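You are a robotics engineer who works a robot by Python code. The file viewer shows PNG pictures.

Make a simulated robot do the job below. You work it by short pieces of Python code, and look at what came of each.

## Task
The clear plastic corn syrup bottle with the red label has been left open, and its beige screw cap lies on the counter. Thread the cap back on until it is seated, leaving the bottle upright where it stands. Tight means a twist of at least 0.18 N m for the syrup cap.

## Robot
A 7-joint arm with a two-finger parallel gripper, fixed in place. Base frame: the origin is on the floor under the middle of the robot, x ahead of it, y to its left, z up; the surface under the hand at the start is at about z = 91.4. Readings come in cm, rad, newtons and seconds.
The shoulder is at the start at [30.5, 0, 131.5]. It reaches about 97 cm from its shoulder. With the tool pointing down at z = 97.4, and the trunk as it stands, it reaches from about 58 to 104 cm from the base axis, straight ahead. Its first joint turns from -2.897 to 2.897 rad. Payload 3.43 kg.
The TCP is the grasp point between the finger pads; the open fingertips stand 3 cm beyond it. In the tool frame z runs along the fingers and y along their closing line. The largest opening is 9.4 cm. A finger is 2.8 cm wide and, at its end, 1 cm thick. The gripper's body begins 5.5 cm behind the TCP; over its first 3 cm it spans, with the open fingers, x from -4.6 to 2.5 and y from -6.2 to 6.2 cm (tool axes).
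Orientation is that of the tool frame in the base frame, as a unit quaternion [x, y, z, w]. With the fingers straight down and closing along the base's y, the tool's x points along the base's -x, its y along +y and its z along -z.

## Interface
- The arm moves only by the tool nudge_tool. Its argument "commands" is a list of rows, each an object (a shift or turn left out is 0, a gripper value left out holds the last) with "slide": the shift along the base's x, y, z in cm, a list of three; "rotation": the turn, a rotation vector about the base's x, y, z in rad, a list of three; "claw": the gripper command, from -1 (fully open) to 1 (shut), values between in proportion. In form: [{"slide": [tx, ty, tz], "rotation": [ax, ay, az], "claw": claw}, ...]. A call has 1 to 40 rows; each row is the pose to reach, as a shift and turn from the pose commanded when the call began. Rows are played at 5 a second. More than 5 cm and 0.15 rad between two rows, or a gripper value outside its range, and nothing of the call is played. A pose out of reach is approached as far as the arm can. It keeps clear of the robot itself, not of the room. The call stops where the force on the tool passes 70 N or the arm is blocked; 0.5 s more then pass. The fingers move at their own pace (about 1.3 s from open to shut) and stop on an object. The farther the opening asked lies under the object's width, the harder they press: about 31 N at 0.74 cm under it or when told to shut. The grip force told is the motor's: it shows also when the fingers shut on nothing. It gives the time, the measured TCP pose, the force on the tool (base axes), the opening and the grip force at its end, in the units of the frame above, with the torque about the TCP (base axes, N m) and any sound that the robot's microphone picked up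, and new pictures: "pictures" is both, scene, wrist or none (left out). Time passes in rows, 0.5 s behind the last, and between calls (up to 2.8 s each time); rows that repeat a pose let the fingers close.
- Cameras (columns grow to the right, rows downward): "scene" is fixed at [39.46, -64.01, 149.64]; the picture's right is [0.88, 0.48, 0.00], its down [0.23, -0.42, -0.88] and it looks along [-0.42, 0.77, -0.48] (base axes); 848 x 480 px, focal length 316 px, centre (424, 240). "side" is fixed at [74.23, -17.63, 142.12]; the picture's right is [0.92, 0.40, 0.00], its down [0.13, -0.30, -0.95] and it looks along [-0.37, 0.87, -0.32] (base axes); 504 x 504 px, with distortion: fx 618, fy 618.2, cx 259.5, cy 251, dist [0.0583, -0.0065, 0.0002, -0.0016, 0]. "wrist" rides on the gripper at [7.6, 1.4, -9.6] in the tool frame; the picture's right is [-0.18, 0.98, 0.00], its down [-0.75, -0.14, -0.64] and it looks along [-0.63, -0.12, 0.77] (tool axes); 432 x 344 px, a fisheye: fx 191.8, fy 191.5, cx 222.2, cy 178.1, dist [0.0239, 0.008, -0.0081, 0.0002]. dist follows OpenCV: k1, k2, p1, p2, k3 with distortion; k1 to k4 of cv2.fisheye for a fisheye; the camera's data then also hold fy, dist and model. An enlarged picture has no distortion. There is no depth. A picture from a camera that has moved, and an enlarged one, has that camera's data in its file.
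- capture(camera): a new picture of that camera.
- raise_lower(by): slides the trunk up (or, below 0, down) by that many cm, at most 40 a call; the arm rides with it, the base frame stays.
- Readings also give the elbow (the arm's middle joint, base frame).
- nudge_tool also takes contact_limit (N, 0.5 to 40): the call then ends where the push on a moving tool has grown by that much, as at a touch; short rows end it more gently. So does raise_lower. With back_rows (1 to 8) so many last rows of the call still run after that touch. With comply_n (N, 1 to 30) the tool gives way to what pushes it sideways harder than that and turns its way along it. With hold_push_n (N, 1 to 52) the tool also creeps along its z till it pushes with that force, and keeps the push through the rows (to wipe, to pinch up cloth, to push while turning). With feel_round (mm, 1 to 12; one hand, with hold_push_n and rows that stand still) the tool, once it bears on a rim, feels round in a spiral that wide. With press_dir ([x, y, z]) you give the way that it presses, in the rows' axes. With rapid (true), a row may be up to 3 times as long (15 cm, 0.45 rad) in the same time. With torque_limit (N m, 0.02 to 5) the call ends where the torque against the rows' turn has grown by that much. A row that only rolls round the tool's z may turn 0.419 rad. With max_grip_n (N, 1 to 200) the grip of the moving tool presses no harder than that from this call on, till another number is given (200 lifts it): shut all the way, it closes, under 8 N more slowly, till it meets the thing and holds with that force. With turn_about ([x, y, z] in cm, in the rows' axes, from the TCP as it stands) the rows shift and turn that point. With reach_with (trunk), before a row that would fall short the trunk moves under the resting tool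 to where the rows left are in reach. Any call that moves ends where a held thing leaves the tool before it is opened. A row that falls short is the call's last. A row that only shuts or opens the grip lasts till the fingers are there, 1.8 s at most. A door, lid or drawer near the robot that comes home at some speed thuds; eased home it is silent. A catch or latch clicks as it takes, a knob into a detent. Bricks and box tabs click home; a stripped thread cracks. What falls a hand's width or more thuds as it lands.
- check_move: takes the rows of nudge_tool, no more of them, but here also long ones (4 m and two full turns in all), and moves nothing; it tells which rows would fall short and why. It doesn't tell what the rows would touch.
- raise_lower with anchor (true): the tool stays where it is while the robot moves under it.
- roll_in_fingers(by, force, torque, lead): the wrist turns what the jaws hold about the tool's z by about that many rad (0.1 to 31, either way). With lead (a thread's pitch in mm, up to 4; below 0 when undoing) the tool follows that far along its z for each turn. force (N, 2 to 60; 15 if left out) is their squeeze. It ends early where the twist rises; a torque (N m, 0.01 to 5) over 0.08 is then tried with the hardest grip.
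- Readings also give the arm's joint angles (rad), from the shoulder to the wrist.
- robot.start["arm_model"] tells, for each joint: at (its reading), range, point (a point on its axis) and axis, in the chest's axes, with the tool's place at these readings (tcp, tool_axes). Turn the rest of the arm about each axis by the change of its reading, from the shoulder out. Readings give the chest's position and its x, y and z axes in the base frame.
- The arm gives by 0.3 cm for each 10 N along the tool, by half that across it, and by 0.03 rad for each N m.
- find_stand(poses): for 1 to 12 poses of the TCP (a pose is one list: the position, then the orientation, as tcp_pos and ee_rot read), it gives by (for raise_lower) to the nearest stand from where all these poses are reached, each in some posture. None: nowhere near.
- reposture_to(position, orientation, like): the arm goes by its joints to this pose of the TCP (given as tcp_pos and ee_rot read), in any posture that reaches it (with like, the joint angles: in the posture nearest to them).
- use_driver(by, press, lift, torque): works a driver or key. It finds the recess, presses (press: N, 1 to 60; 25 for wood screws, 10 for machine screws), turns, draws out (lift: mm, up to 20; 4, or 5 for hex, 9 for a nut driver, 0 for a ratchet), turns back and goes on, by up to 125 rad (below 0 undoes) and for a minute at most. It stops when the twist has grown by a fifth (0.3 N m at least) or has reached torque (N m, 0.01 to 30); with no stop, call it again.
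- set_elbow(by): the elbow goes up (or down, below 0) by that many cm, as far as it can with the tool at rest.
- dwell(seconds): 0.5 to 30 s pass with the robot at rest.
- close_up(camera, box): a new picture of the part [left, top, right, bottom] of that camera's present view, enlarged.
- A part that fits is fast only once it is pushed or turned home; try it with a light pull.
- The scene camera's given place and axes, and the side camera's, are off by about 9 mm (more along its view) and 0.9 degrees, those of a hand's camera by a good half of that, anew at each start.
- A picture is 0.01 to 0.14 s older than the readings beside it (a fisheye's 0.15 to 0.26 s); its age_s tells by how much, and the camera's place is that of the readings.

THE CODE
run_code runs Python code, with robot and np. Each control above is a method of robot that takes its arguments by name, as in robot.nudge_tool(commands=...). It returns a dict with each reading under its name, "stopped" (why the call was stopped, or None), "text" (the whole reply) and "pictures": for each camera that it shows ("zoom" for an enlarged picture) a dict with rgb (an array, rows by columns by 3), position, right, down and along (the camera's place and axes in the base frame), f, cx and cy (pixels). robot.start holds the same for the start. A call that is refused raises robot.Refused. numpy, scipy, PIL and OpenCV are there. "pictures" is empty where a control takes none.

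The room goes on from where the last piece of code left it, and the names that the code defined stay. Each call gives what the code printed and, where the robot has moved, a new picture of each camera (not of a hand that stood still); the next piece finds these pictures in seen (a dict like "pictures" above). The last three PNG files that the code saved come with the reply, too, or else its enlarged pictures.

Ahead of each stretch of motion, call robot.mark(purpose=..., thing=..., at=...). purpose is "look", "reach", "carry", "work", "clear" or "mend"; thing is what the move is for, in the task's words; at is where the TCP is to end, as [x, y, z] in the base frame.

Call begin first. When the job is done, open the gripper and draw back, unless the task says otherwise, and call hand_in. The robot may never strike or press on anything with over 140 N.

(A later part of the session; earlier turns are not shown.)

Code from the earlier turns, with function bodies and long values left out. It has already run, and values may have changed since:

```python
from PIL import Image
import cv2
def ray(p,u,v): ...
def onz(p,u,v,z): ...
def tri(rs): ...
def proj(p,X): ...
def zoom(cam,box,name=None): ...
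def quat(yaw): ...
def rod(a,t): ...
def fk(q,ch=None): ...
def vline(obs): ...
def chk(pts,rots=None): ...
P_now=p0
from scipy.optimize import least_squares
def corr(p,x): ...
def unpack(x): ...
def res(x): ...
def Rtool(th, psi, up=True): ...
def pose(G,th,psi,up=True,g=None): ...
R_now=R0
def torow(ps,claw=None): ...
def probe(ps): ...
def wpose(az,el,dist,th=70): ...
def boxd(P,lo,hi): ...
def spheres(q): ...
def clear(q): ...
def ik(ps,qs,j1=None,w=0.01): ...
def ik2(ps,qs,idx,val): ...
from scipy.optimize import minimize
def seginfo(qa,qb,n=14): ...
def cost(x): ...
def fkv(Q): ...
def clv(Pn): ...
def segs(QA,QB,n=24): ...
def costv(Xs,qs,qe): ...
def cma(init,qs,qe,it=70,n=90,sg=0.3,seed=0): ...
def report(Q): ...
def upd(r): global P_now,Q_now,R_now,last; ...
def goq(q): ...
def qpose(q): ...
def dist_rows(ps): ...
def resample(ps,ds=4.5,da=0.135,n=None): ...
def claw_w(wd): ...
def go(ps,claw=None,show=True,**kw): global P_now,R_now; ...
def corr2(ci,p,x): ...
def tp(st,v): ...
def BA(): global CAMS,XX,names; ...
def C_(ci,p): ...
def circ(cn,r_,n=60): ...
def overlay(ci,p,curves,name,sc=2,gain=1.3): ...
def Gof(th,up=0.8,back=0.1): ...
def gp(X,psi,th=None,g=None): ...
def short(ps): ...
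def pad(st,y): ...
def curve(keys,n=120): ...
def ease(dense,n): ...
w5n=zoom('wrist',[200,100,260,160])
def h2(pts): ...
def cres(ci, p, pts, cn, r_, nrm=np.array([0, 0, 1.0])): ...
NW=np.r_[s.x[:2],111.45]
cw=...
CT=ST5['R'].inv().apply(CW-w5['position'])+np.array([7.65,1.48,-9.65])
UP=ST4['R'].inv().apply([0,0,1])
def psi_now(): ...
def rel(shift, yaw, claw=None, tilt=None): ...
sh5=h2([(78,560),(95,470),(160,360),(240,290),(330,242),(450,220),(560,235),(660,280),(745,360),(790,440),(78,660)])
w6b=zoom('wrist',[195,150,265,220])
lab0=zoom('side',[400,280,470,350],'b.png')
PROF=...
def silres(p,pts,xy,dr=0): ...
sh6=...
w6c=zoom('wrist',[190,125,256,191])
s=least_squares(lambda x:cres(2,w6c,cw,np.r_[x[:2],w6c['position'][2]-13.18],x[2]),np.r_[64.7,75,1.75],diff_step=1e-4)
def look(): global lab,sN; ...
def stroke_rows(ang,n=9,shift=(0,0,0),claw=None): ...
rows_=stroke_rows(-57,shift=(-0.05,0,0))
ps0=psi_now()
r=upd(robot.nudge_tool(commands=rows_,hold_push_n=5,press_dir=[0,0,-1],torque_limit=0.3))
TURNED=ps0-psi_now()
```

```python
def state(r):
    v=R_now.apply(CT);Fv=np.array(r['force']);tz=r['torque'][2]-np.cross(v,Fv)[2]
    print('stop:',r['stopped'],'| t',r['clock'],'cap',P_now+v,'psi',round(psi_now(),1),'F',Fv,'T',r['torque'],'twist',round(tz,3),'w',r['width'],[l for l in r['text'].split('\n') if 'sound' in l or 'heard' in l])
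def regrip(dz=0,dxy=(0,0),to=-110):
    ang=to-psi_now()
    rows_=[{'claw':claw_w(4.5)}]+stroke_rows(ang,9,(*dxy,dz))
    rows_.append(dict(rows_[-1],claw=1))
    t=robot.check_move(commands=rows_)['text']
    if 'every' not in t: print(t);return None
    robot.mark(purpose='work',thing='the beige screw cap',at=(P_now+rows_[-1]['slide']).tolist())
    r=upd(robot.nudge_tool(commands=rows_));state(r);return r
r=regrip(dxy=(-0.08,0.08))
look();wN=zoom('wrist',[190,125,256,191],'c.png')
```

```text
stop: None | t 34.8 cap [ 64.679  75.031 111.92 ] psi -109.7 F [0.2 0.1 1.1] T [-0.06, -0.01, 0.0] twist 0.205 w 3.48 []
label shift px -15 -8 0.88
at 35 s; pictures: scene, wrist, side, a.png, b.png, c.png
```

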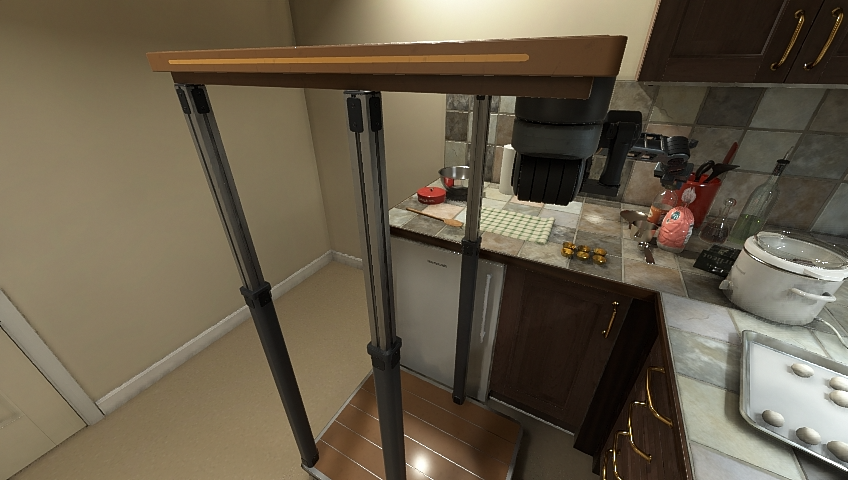

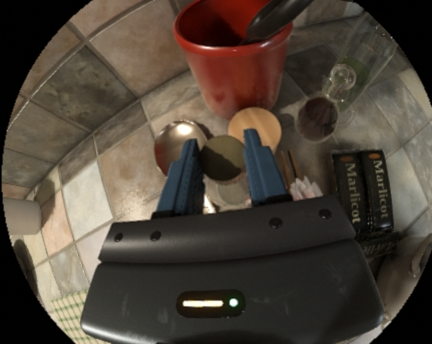

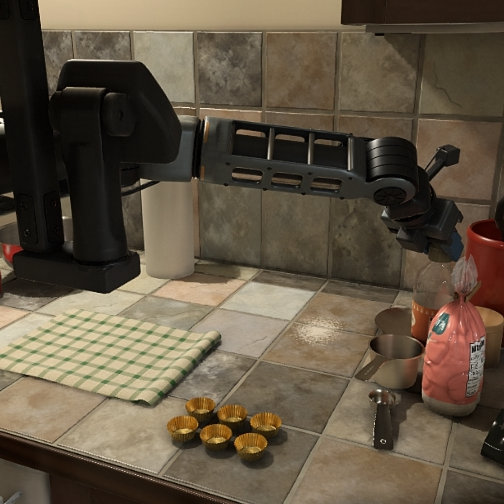

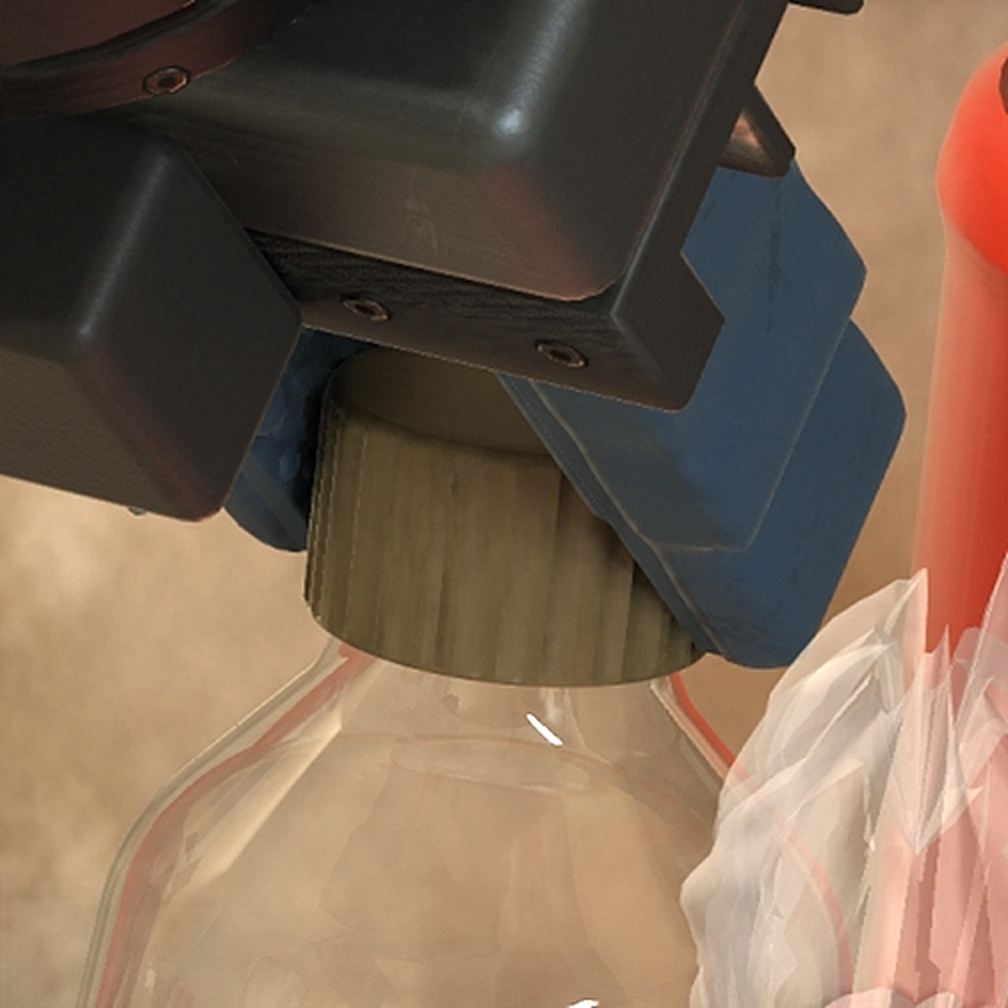

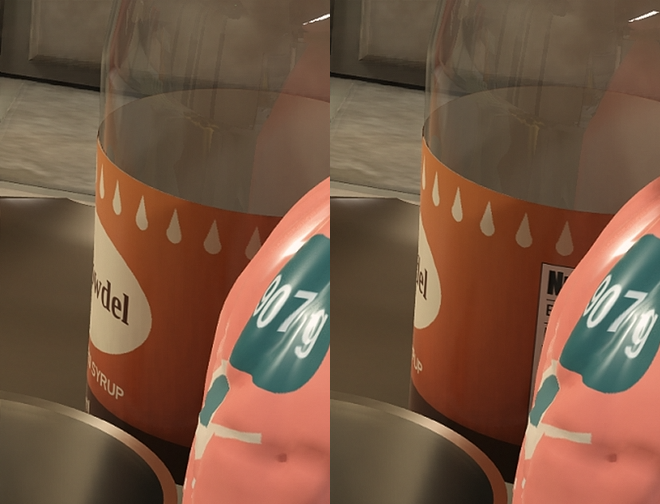

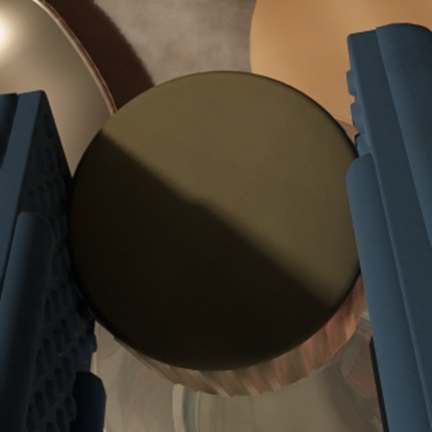

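```python
def state(r):
    v=R_now.apply(CT);Fv=np.array(r['force']);tz=r['torque'][2]-np.cross(v/100,Fv)[2]
    known=('clock','tcp_pos','ee_rot','force','torque','width','gripper_force','joint','elbow','trunk','chest')
    print('stop:',r['stopped'],'| t',r['clock'],'cap',P_now+v,'psi',round(psi_now(),1),'F',Fv,'T',r['torque'],'twist',round(tz,3),'w',r['width'],[l for l in r['text'].split('\n') if not l.startswith(known)])
def fwd(psi): return -np.array([np.cos(np.radians(psi)),np.sin(np.radians(psi)),0])
DRIFT=np.array([-0.13,0.17,0])
def stroke(push,limit,ang=-57,n=10):
    global TURNED,BACK
    ps0=psi_now();k=0.0066*push
    s_=np.linspace(0,1,n+1)[1:];s_=0.6*s_+0.4*(3*s_**2-2*s_**3)
    rows_=[rel(k*f_*fwd(ps0),0) for f_ in (.5,.85,1)]+[rel(k*fwd(ps0+ang*v)-DRIFT*v*ang/-57,ang*v) for v in s_]
    t=robot.check_move(commands=rows_)['text']
    if 'every' not in t: print(t);return None
    robot.mark(purpose='work',thing='the beige screw cap',at=(P_now+rows_[-1]['slide']).tolist())
    r=upd(robot.nudge_tool(commands=rows_,hold_push_n=push,press_dir=[0,0,-1],torque_limit=limit));state(r)
    dn=ps0-psi_now();TURNED+=dn;BACK=-k*fwd(psi_now())+DRIFT*dn/57;print('turned in all',round(TURNED));return r
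Z_GRIP=P_now[2]
r=stroke(18,0.3)
look();wN=zoom('wrist',[190,125,256,191],'c.png')
```

```text
stop: None | t 37.8 cap [ 64.801  75.055 111.902] psi -166.4 F [-2.9 -0.1 19.3] T [-0.04, -0.13, 0.01] twist 0.002 w 3.48 []
turned in all 114
label shift px -16 -8 0.85
at 38 s; pictures: scene, wrist, side, a.png, b.png, c.png
```

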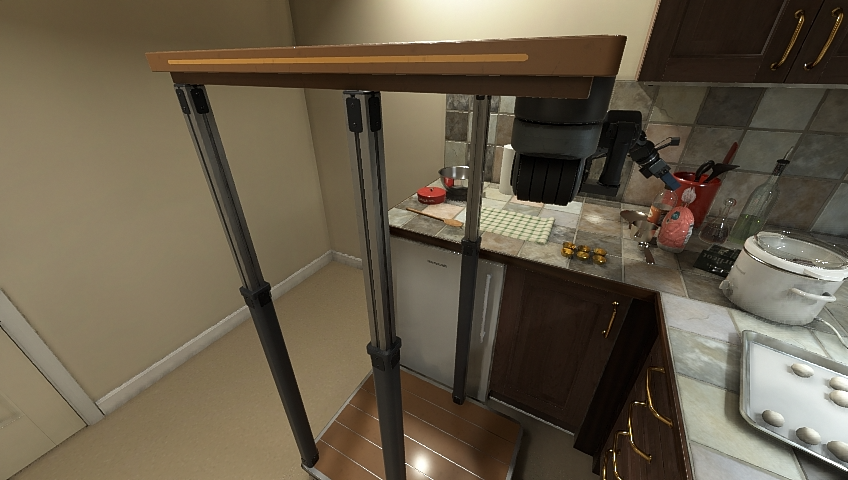

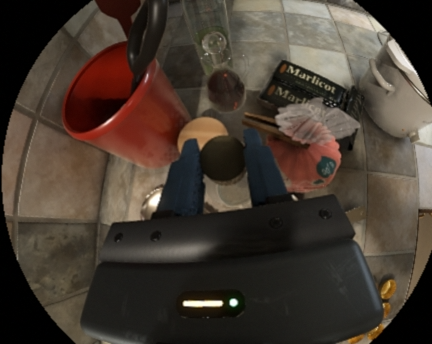

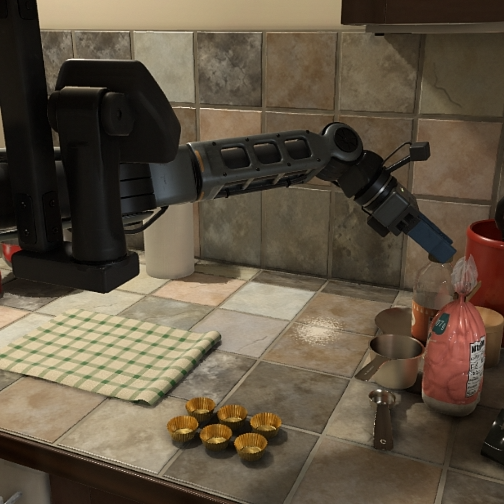

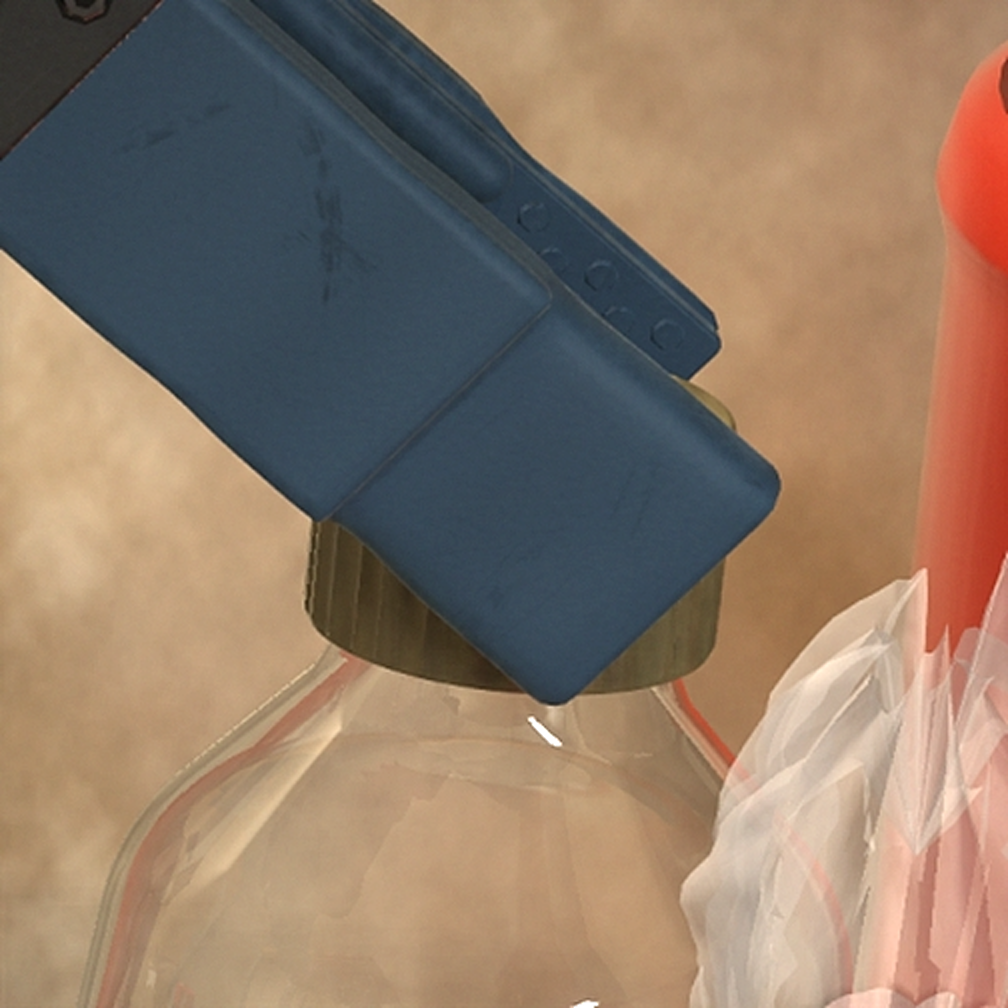

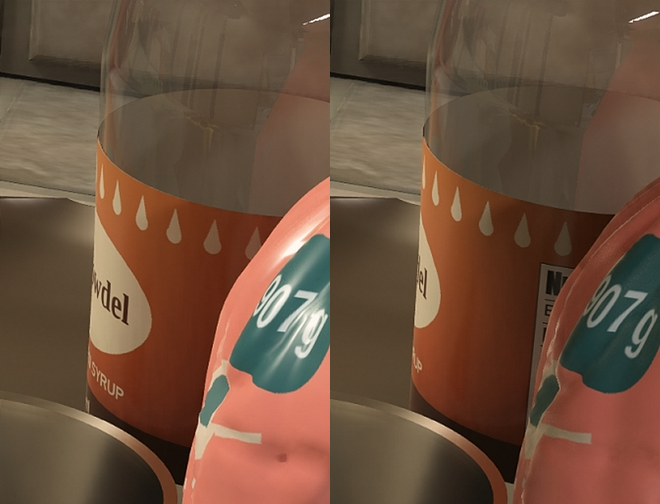

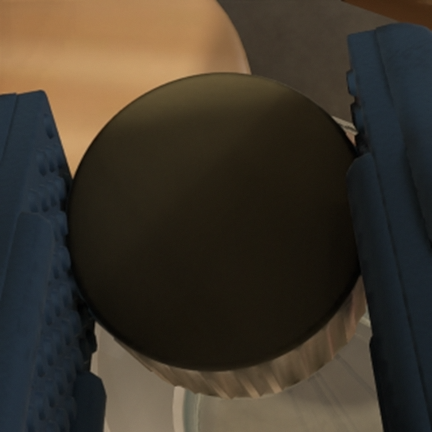

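```python
lab1=lab
def look():
    global sN,lab
    sN=zoom('side',[410,222,470,282]);lab=zoom('side',[400,280,470,350]);wN=zoom('wrist',[190,125,256,191])
    im=np.hstack([np.clip(sN['rgb']*1.7,0,255).astype(np.uint8),lab['rgb'][:,:330],cv2.resize(np.clip(wN['rgb']*1.5,0,255).astype(np.uint8),(504,504))])
    Image.fromarray(im).save('a.png')
    tpl=cv2.cvtColor(lab1['rgb'][210:300,185:230],cv2.COLOR_RGB2GRAY);m=cv2.matchTemplate(cv2.cvtColor(lab['rgb'],cv2.COLOR_RGB2GRAY),tpl,cv2.TM_CCOEFF_NORMED);_,mx,_,lc=cv2.minMaxLoc(m)
    print('label shift px',lc[0]-185,lc[1]-210,round(mx,2),'deg',round(np.degrees((lc[0]-185)/145),1))
def give(Fv):
    t=R_now.apply([0,0,1]);return 0.015*np.array(Fv)+0.015*(np.dot(Fv,t))*t
def regrip(to=-110,extra=(0,0,0)):
    ang=to-psi_now();u=give(last['force'])
    s_=np.linspace(0,1,10)[1:];s_=0.6*s_+0.4*(3*s_**2-2*s_**3)
    rows_=[rel(u,0),rel(u,0,claw_w(4.5))]+[rel(u+(DRIFT*ang/57+np.array(extra))*v,ang*v) for v in s_]
    rows_.append(dict(rows_[-1],claw=1))
    t=robot.check_move(commands=rows_)['text']
    if 'every' not in t: print(t);return None
    robot.mark(purpose='work',thing='the beige screw cap',at=(P_now+rows_[-1]['slide']).tolist())
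    r=upd(robot.nudge_tool(commands=rows_));state(r);return r
DRIFT=np.array([-0.07,0.17,0])
r=regrip()
cpn=P_now+R_now.apply(CT)
if r and r['stopped'] is None and 3.4<r['width']<3.6 and abs(cpn[2]-111.9)<0.3 and np.linalg.norm(cpn[:2]-[64.72,75.08])<0.3:
    r=stroke(18,0.25)
look()
```

```text
stop: None | t 41.6 cap [ 64.643  75.023 111.477] psi -110.4 F [-0.2  1.1  0.9] T [0.06, -0.02, -0.05] twist -0.058 w 3.48 []
label shift px -1 1 0.95 deg -0.4
at 42 s; pictures: scene, wrist, side, a.png
```

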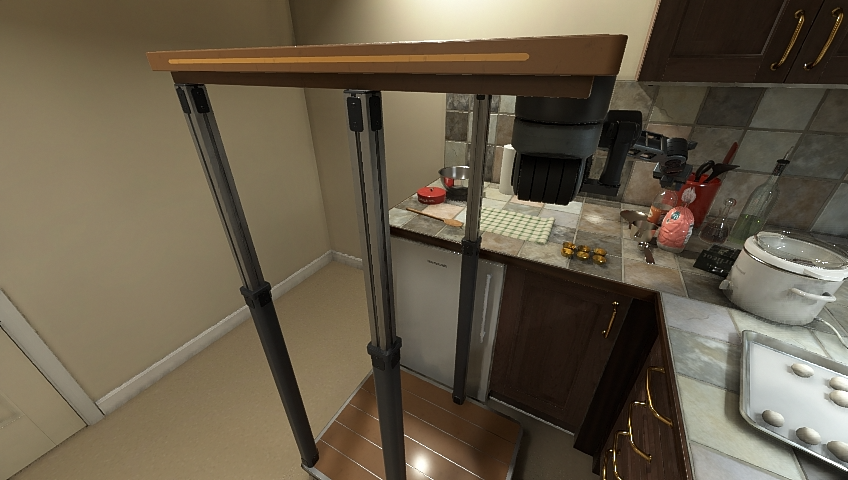

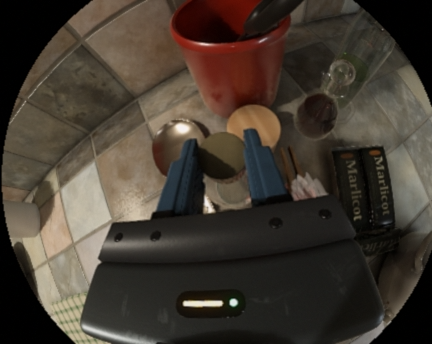

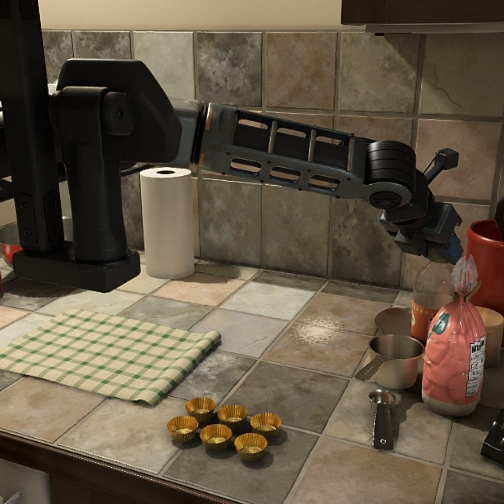

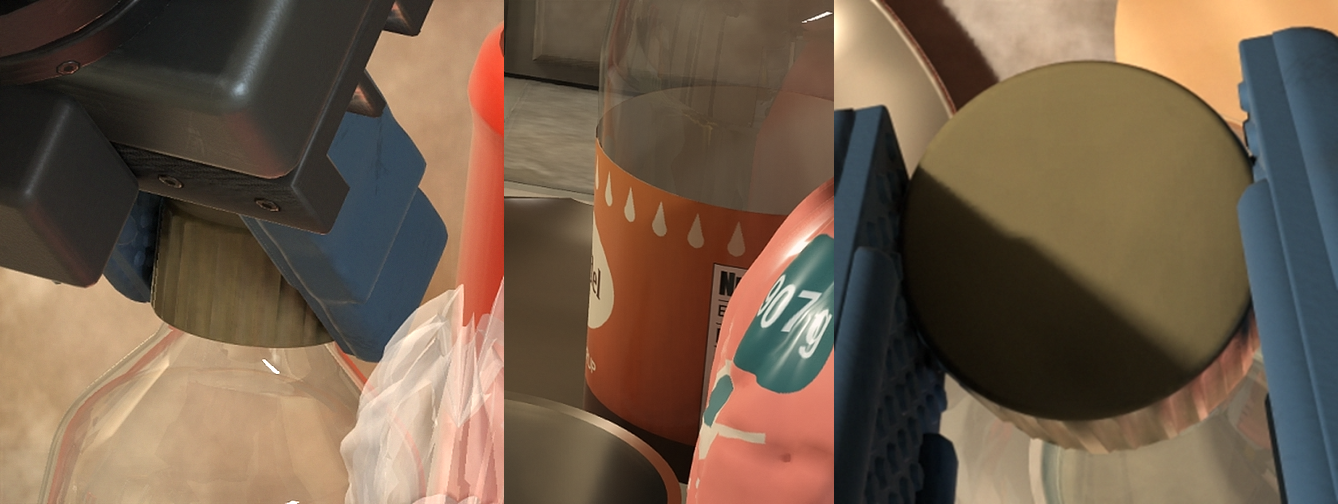

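```python
print(last['text'])
from scipy.ndimage import map_coordinates,gaussian_filter
CT0=CT.copy()
def capfit(save=None):
    p=zoom('wrist',[188,121,258,191]);q=C_(2,p);img=np.stack([gaussian_filter(np.sqrt(p['rgb'][...,k].astype(float)),1.0) for k in range(3)],-1)
    off=np.array([7.65,1.48,-9.65]);c0=p['position']+R_now.apply(CT0-off);t=np.linspace(0,2*np.pi,90,endpoint=False);u=np.stack([np.cos(t),np.sin(t),0*t],1)
    def sc(dl):
        v=[]
        for rr in (1.72,1.79):
            uv=proj(q,c0+dl+rr*u);v.append(np.stack([map_coordinates(img[...,k],[uv[:,1],uv[:,0]],order=1) for k in range(3)],1))
        return -np.minimum(np.linalg.norm(v[0]-v[1],axis=1),2.5).mean()
    f_=fwd(psi_now());l_=np.cross(f_,[0,0,1])
    cand=[a_*f_+np.array([0,0,b_])+0.045*l_ for a_ in np.arange(-.5,.51,.05) for b_ in np.arange(-.4,1.01,.14)]
    bst=min(cand,key=sc);s=minimize(sc,bst,method='Nelder-Mead',options={'initial_simplex':np.vstack([bst,bst+0.04*np.eye(3)])})
    if save: overlay(2,p,[circ(c0+s.x,1.755)],save)
    print('cap in grip: forward %.2f side %.2f up %.2f score %.2f'%(s.x@f_,s.x@l_-0.045,s.x[2],-s.fun))
    return s.x@f_,s.x[2]
fo,uo=capfit('b.png')
c7=zoom('scene',[650,170,700,205]);overlay(1,c7,[],'c.png',sc=1,gain=1.7)
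s7=zoom('side',[415,240,465,290]);overlay(0,s7,[],'a.png',gain=1.7)
```

```text
clock: 41.6
tcp_pos: [64.18, 73.78, 112.6]
ee_rot: [0.745, 0.516, 0.346, -0.241]
force: [-0.2, 1.1, 0.9]
torque: [0.06, -0.02, -0.05]
width: 3.48
gripper_force: 30.7
joint angles: [-1.714, 1.627, 1.808, 1.292, 2.257, 0.834, -1.169]
elbow: [28.69, 40.32, 133.09]
joints allow a turn about the tool's z of: [0.349, -2.094]
trunk travel left (down, up): [-43.1, 5.9]
chest position: [30.68, 0.2, 131.57]
chest axes: [[1.0, 0.0, -0.0012], [0.0, 1.0, -0.0015], [0.0012, 0.0015, 1.0]]
cap in grip: forward -0.00 side 0.00 up 0.72 score 2.04
at 42 s; pictures: b.png, c.png, a.png
```

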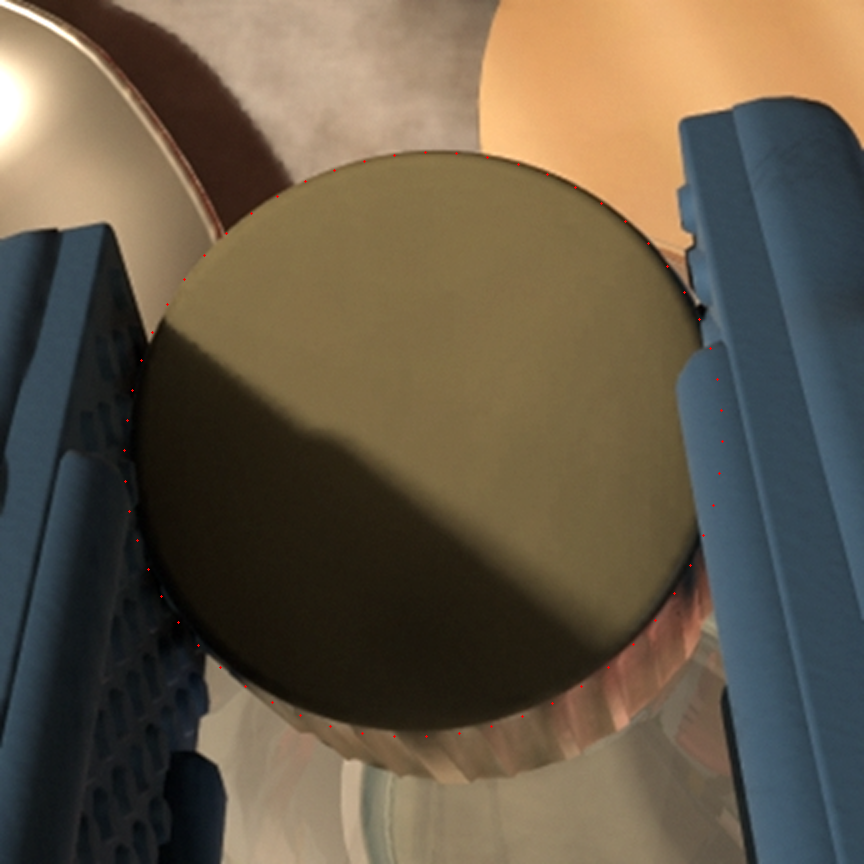

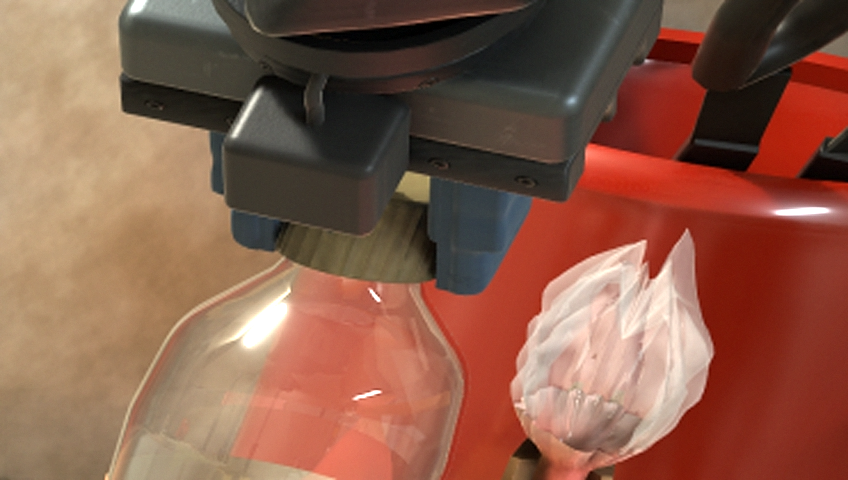

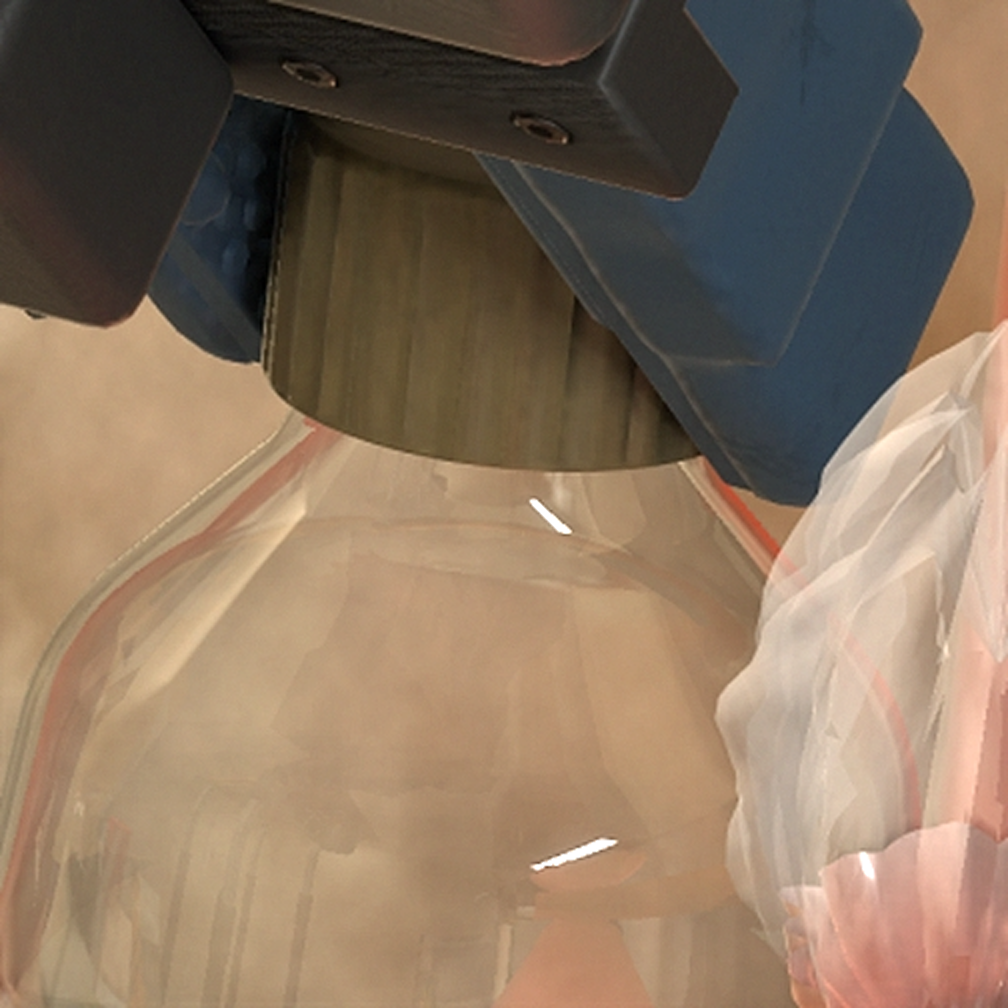

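```python
r=stroke(18,0.25)
if r: print(r['text'])
look()
```

```text
stop: None | t 44.6 cap [ 64.655  74.927 111.354] psi -166.7 F [-2.7  0.7 20.4] T [0.03, -0.08, 0.06] twist 0.043 w 3.48 []
turned in all 170
clock: 44.6
tcp_pos: [63.35, 74.62, 112.46]
ee_rot: [0.898, 0.103, 0.425, -0.05]
force: [-2.7, 0.7, 20.4]
torque: [0.03, -0.08, 0.06]
width: 3.48
gripper_force: 31.4
joint angles: [-1.693, 1.421, 1.408, 0.775, 1.126, 0.941, 0.925]
elbow: [29.3, 40.36, 126.51]
joints allow a turn about the tool's z of: [0.349, -3.142]
trunk travel left (down, up): [-43.1, 5.9]
chest position: [30.52, 0.13, 131.65]
chest axes: [[1.0, 0.0001, -0.0007], [-0.0001, 1.0, -0.0009], [0.0007, 0.0009, 1.0]]
label shift px -2 0 0.97 deg -0.8
at 45 s; pictures: scene, wrist, side, a.png
```

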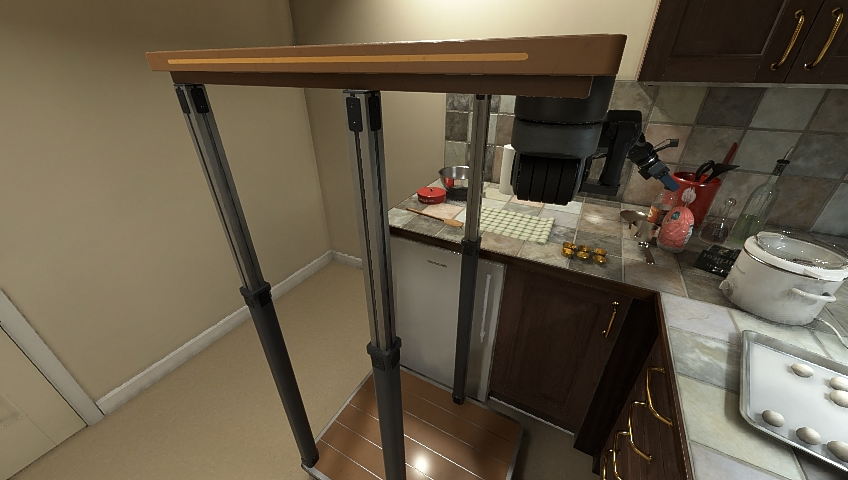

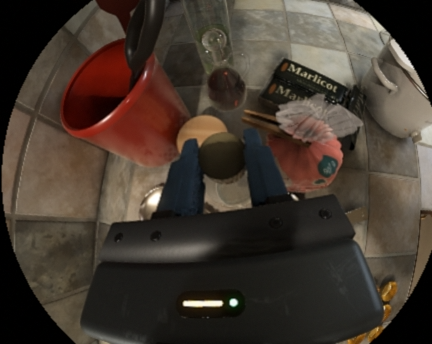

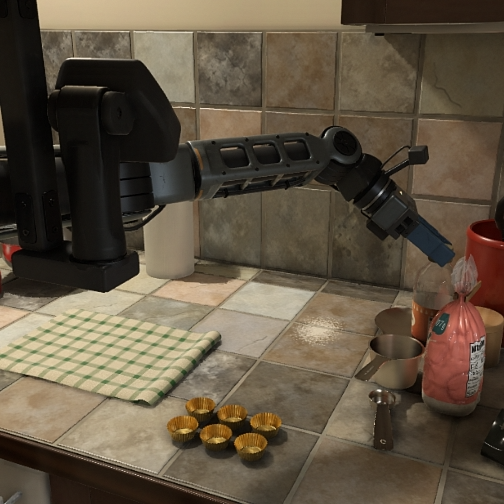

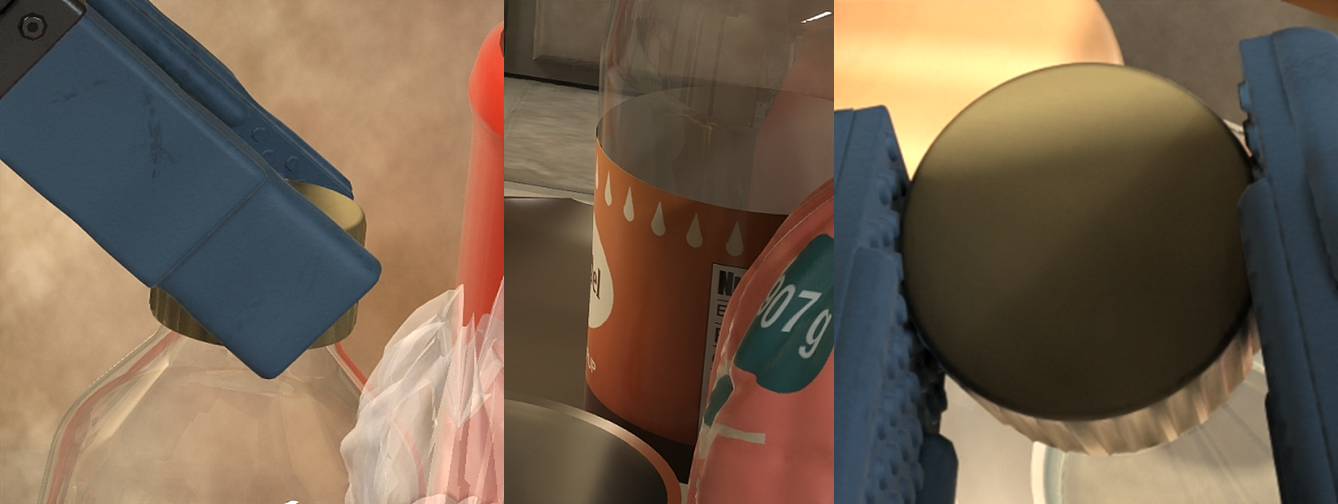

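```python
def give(Fv):
    t=R_now.apply([0,0,1]);return 0.015*np.array(Fv)+0.015*(np.dot(Fv,t))*t+np.array([0,0,0.015*Fv[2]])
KF=0.004
def stroke(push,limit,ang=-57,n=10):
    global TURNED
    ps0=psi_now();k=KF*push
    s_=np.linspace(0,1,n+1)[1:];s_=0.6*s_+0.4*(3*s_**2-2*s_**3)
    rows_=[rel(k*f_*fwd(ps0),0) for f_ in (.5,.85,1)]+[rel(k*fwd(ps0+ang*v)-DRIFT*v*ang/-57,ang*v) for v in s_]
    t=robot.check_move(commands=rows_)['text']
    if 'every' not in t: print(t);return None
    robot.mark(purpose='work',thing='the beige screw cap',at=(P_now+rows_[-1]['slide']).tolist())
    r=upd(robot.nudge_tool(commands=rows_,hold_push_n=push,press_dir=[0,0,-1],torque_limit=limit));state(r)
    TURNED+=ps0-psi_now();print('turned in all',round(TURNED));return r
def cycle(extra,push=20,limit=0.2,n=12):
    r=regrip(extra=extra)
    if not r: return
    fo,uo=capfit();cpn=P_now+R_now.apply(CT)
    if r['stopped'] is None and 3.4<r['width']<3.6 and -0.1<uo<0.75 and abs(fo)<0.25 and np.linalg.norm(cpn[:2]-[64.68,75.03])<0.35:
        r=stroke(push,limit,n=n)
    look()
cycle((0.05,0.02,0.45))
```

```text
stop: None | t 48.5 cap [ 64.787  75.001 111.686] psi -110.6 F [-1.9  0.3  1.7] T [0.0, 0.05, -0.02] twist -0.045 w 3.53 []
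cap in grip: forward 0.16 side -0.01 up 0.31 score 2.12
stop: None | t 52.3 cap [ 64.545  74.958 111.631] psi -167.1 F [-1.4  2.  20.8] T [0.02, -0.09, 0.08] twist 0.05 w 3.53 []
turned in all 227
label shift px -2 0 0.93 deg -0.8
at 52 s; pictures: scene, wrist, side, a.png
```

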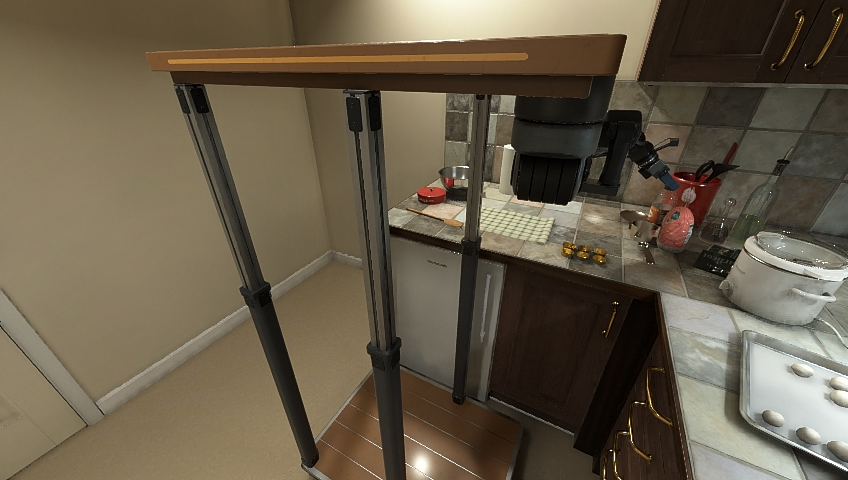

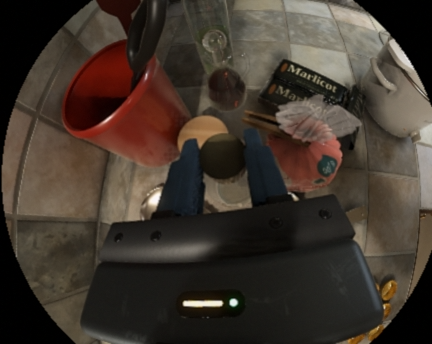

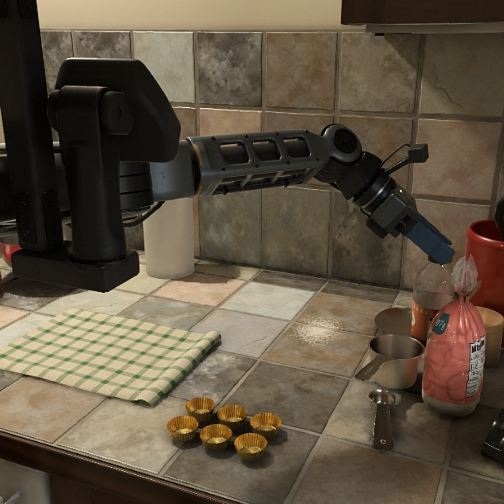

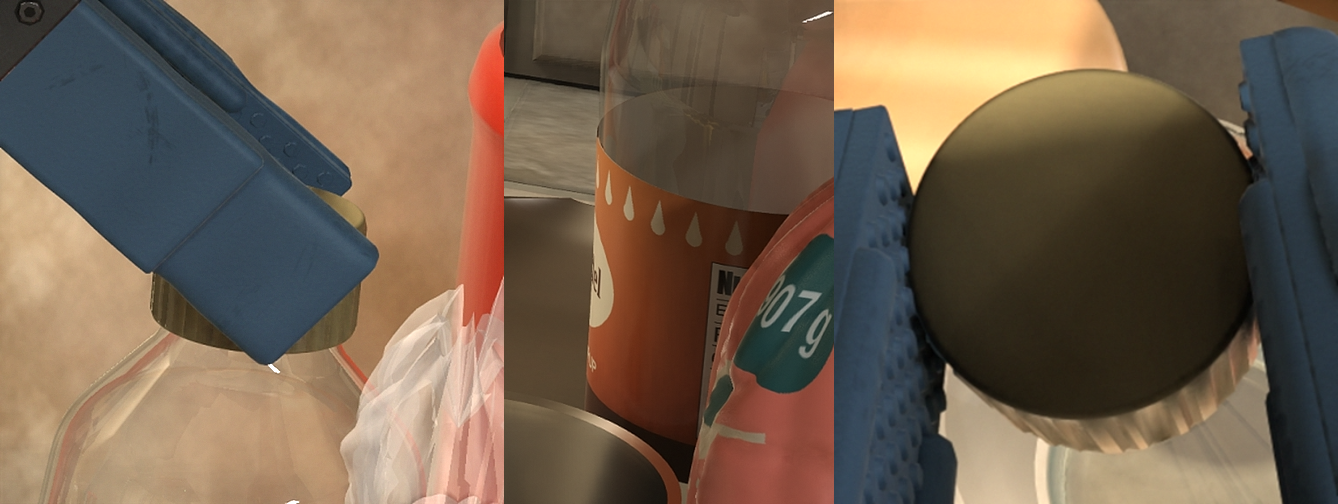

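```python
cycle((0.0,0.1,0.15),push=24,limit=0.2,n=13)
```

```text
stop: None | t 56.2 cap [ 64.491  75.177 111.35 ] psi -110.3 F [1.4 0.4 0.4] T [0.04, 0.04, 0.04] twist 0.056 w 3.48 []
cap in grip: forward -0.04 side -0.01 up 0.63 score 2.13
stop: stopped in row 16: the torque grew by the amount asked; the commanded pose is now the measured one | t 60.4 cap [ 64.666  75.121 111.232] psi -163.9 F [-0.9  0.1  1.6] T [0.02, 0.04, 0.05] twist 0.045 w 3.48 ['stopped in row 16: the torque grew by the amount asked; the commanded pose is now the measured one']
turned in all 280
label shift px -12 -5 0.93 deg -4.7
at 60 s; pictures: scene, wrist, side, a.png
```

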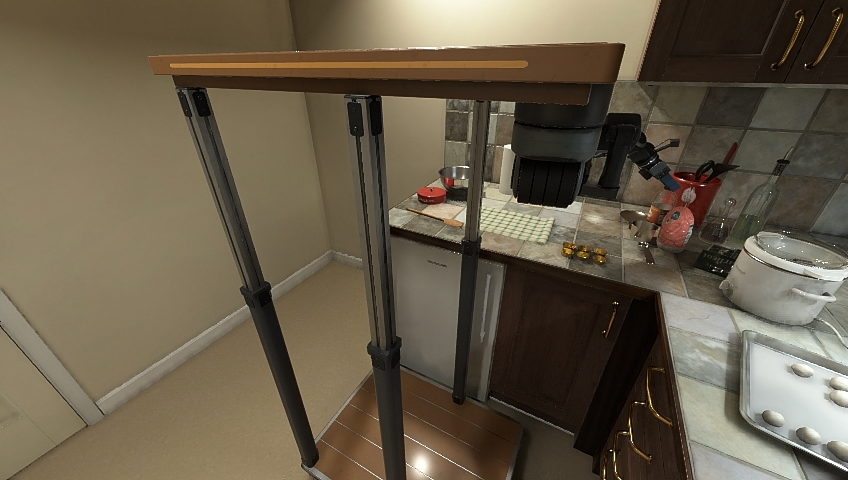

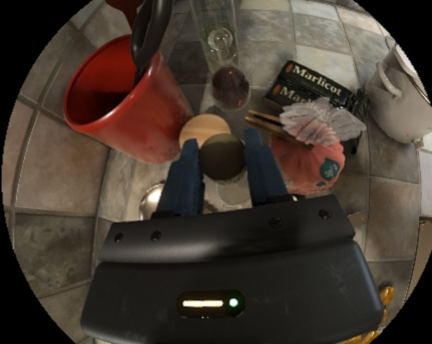

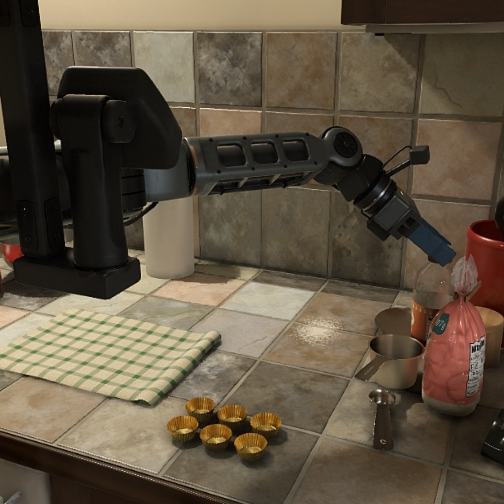

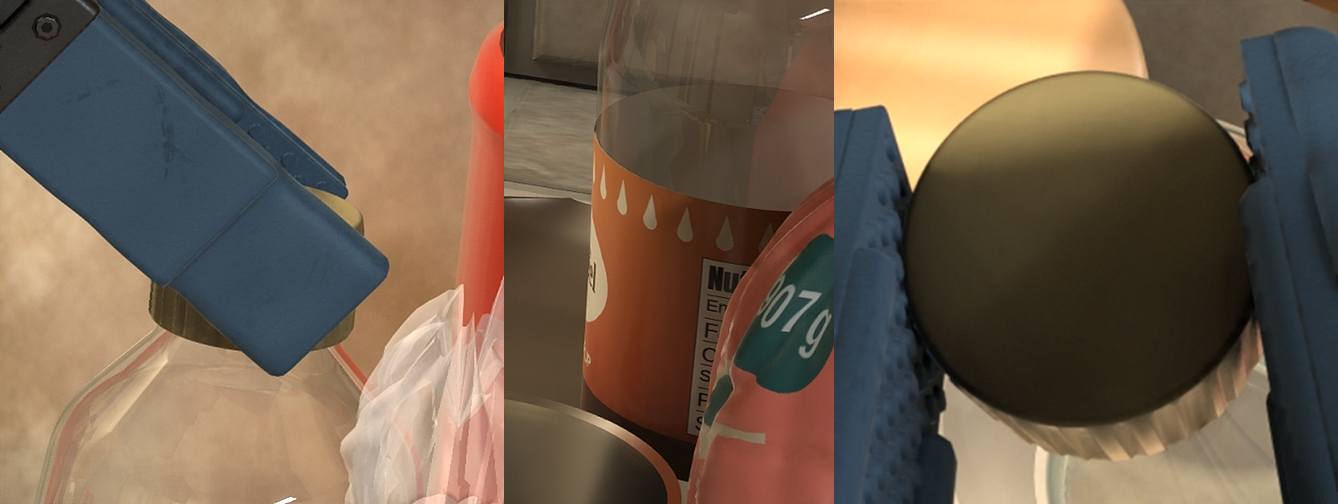

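```python
print(last['text'])
fo,uo=capfit()
c8=zoom('scene',[635,175,705,235]);overlay(1,c8,[],'c.png',sc=1,gain=1.7)
s8=zoom('side',[415,240,465,290]);overlay(0,s8,[],'a.png',gain=1.7)
Image.fromarray(np.hstack([lab0['rgb'][:,:330],lab1['rgb'][:,:330],lab['rgb'][:,:330]])).save('b.png')
```

```text
clock: 60.4
tcp_pos: [63.38, 74.75, 112.34]
ee_rot: [0.896, 0.126, 0.423, -0.06]
force: [-0.9, 0.1, 1.6]
torque: [0.02, 0.04, 0.05]
width: 3.48
gripper_force: 31.1
joint angles: [-1.723, 1.454, 1.482, 0.843, 1.11, 0.869, 0.834]
elbow: [28.27, 39.97, 126.75]
joints allow a turn about the tool's z of: [2.094, -3.84]
trunk travel left (down, up): [-42.6, 6.4]
chest position: [30.55, 0.13, 131.0]
chest axes: [[1.0, 0.0, -0.0011], [0.0, 1.0, -0.0015], [0.0011, 0.0015, 1.0]]
stopped in row 16: the torque grew by the amount asked; the commanded pose is now the measured one
cap in grip: forward -0.05 side -0.03 up 0.59 score 2.15
at 60 s; pictures: c.png, a.png, b.png
```

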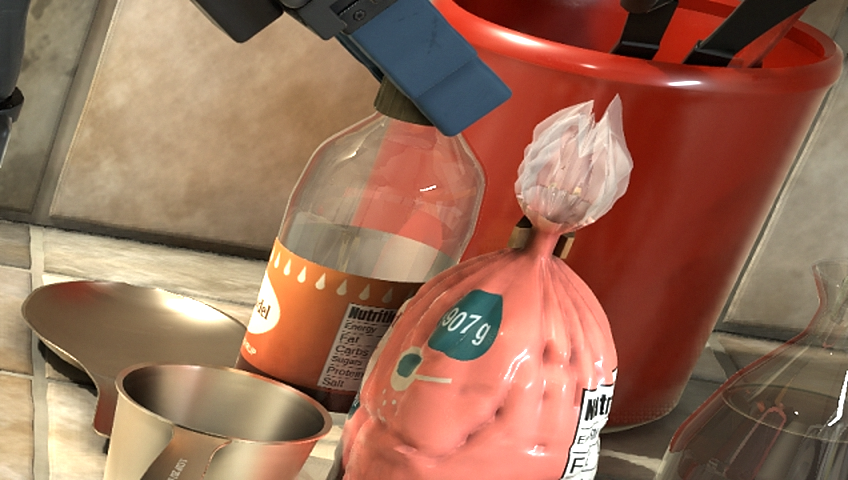

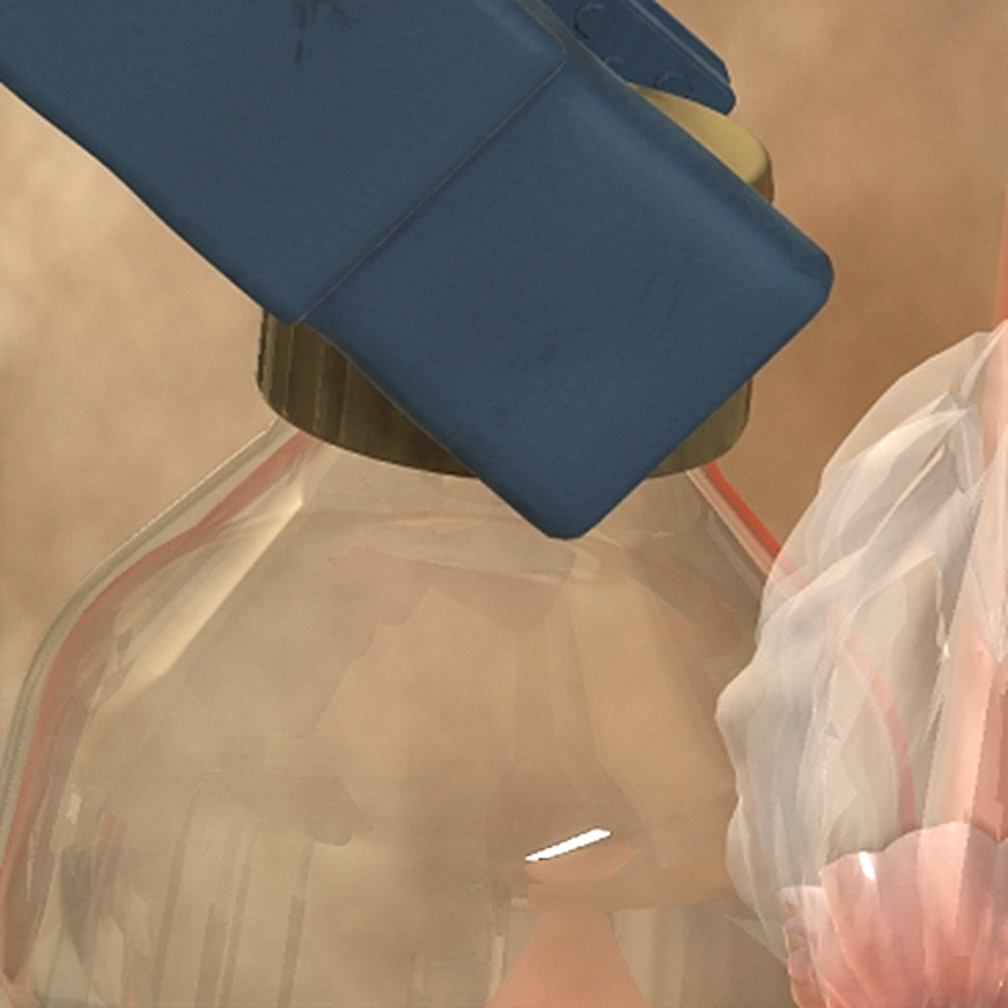

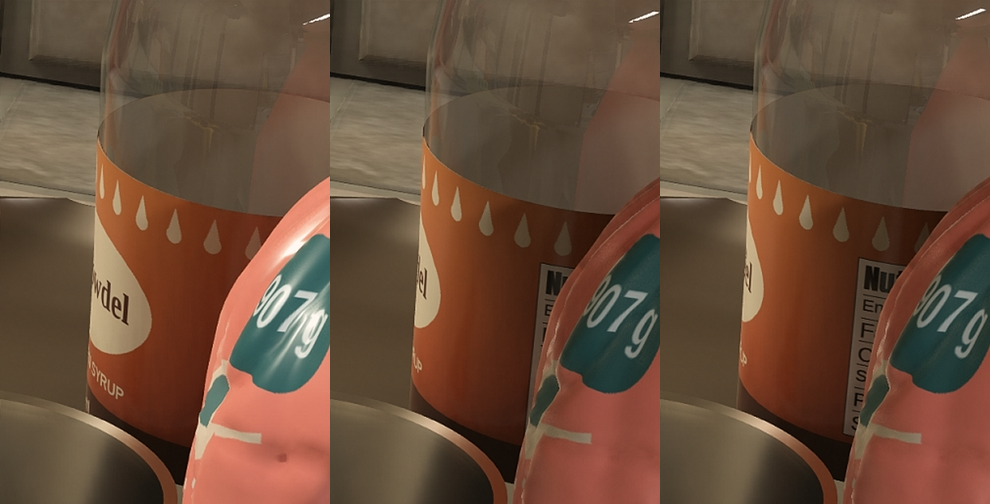

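```python
ang=25
rows_=stroke_rows(ang,6,shift=DRIFT*ang/57+np.array([0,-0.05,0.02]))
print(robot.check_move(commands=rows_)['text'])
robot.mark(purpose='work',thing='the beige screw cap',at=(P_now+rows_[-1]['slide']).tolist())
r=upd(robot.nudge_tool(commands=rows_,torque_limit=0.14));state(r);print(r['text'])
look();Image.fromarray(np.hstack([lab0['rgb'][:,:330],lab['rgb'][:,:330]])).save('b.png')
```

```text
every row is in reach
stop: None | t 62.0 cap [ 64.655  75.103 111.439] psi -139.0 F [ 0.3  0.  -0.4] T [-0.03, -0.02, -0.01] twist -0.007 w 3.48 []
clock: 62.0
tcp_pos: [63.64, 74.22, 112.54]
ee_rot: [0.846, 0.315, 0.402, -0.151]
force: [0.3, 0.0, -0.4]
torque: [-0.03, -0.02, -0.01]
width: 3.48
gripper_force: 30.6
joint angles: [-1.784, 1.665, 1.881, 1.197, 1.525, 0.438, -0.199]
elbow: [25.31, 39.9, 133.61]
joints allow a turn about the tool's z of: [3.142, -2.967]
trunk travel left (down, up): [-42.6, 6.4]
chest position: [30.56, 0.13, 131.03]
chest axes: [[1.0, 0.0001, -0.0011], [-0.0001, 1.0, -0.0015], [0.0011, 0.0015, 1.0]]
label shift px -18 -6 0.51 deg -7.1
at 62 s; pictures: scene, wrist, side, a.png, b.png
```

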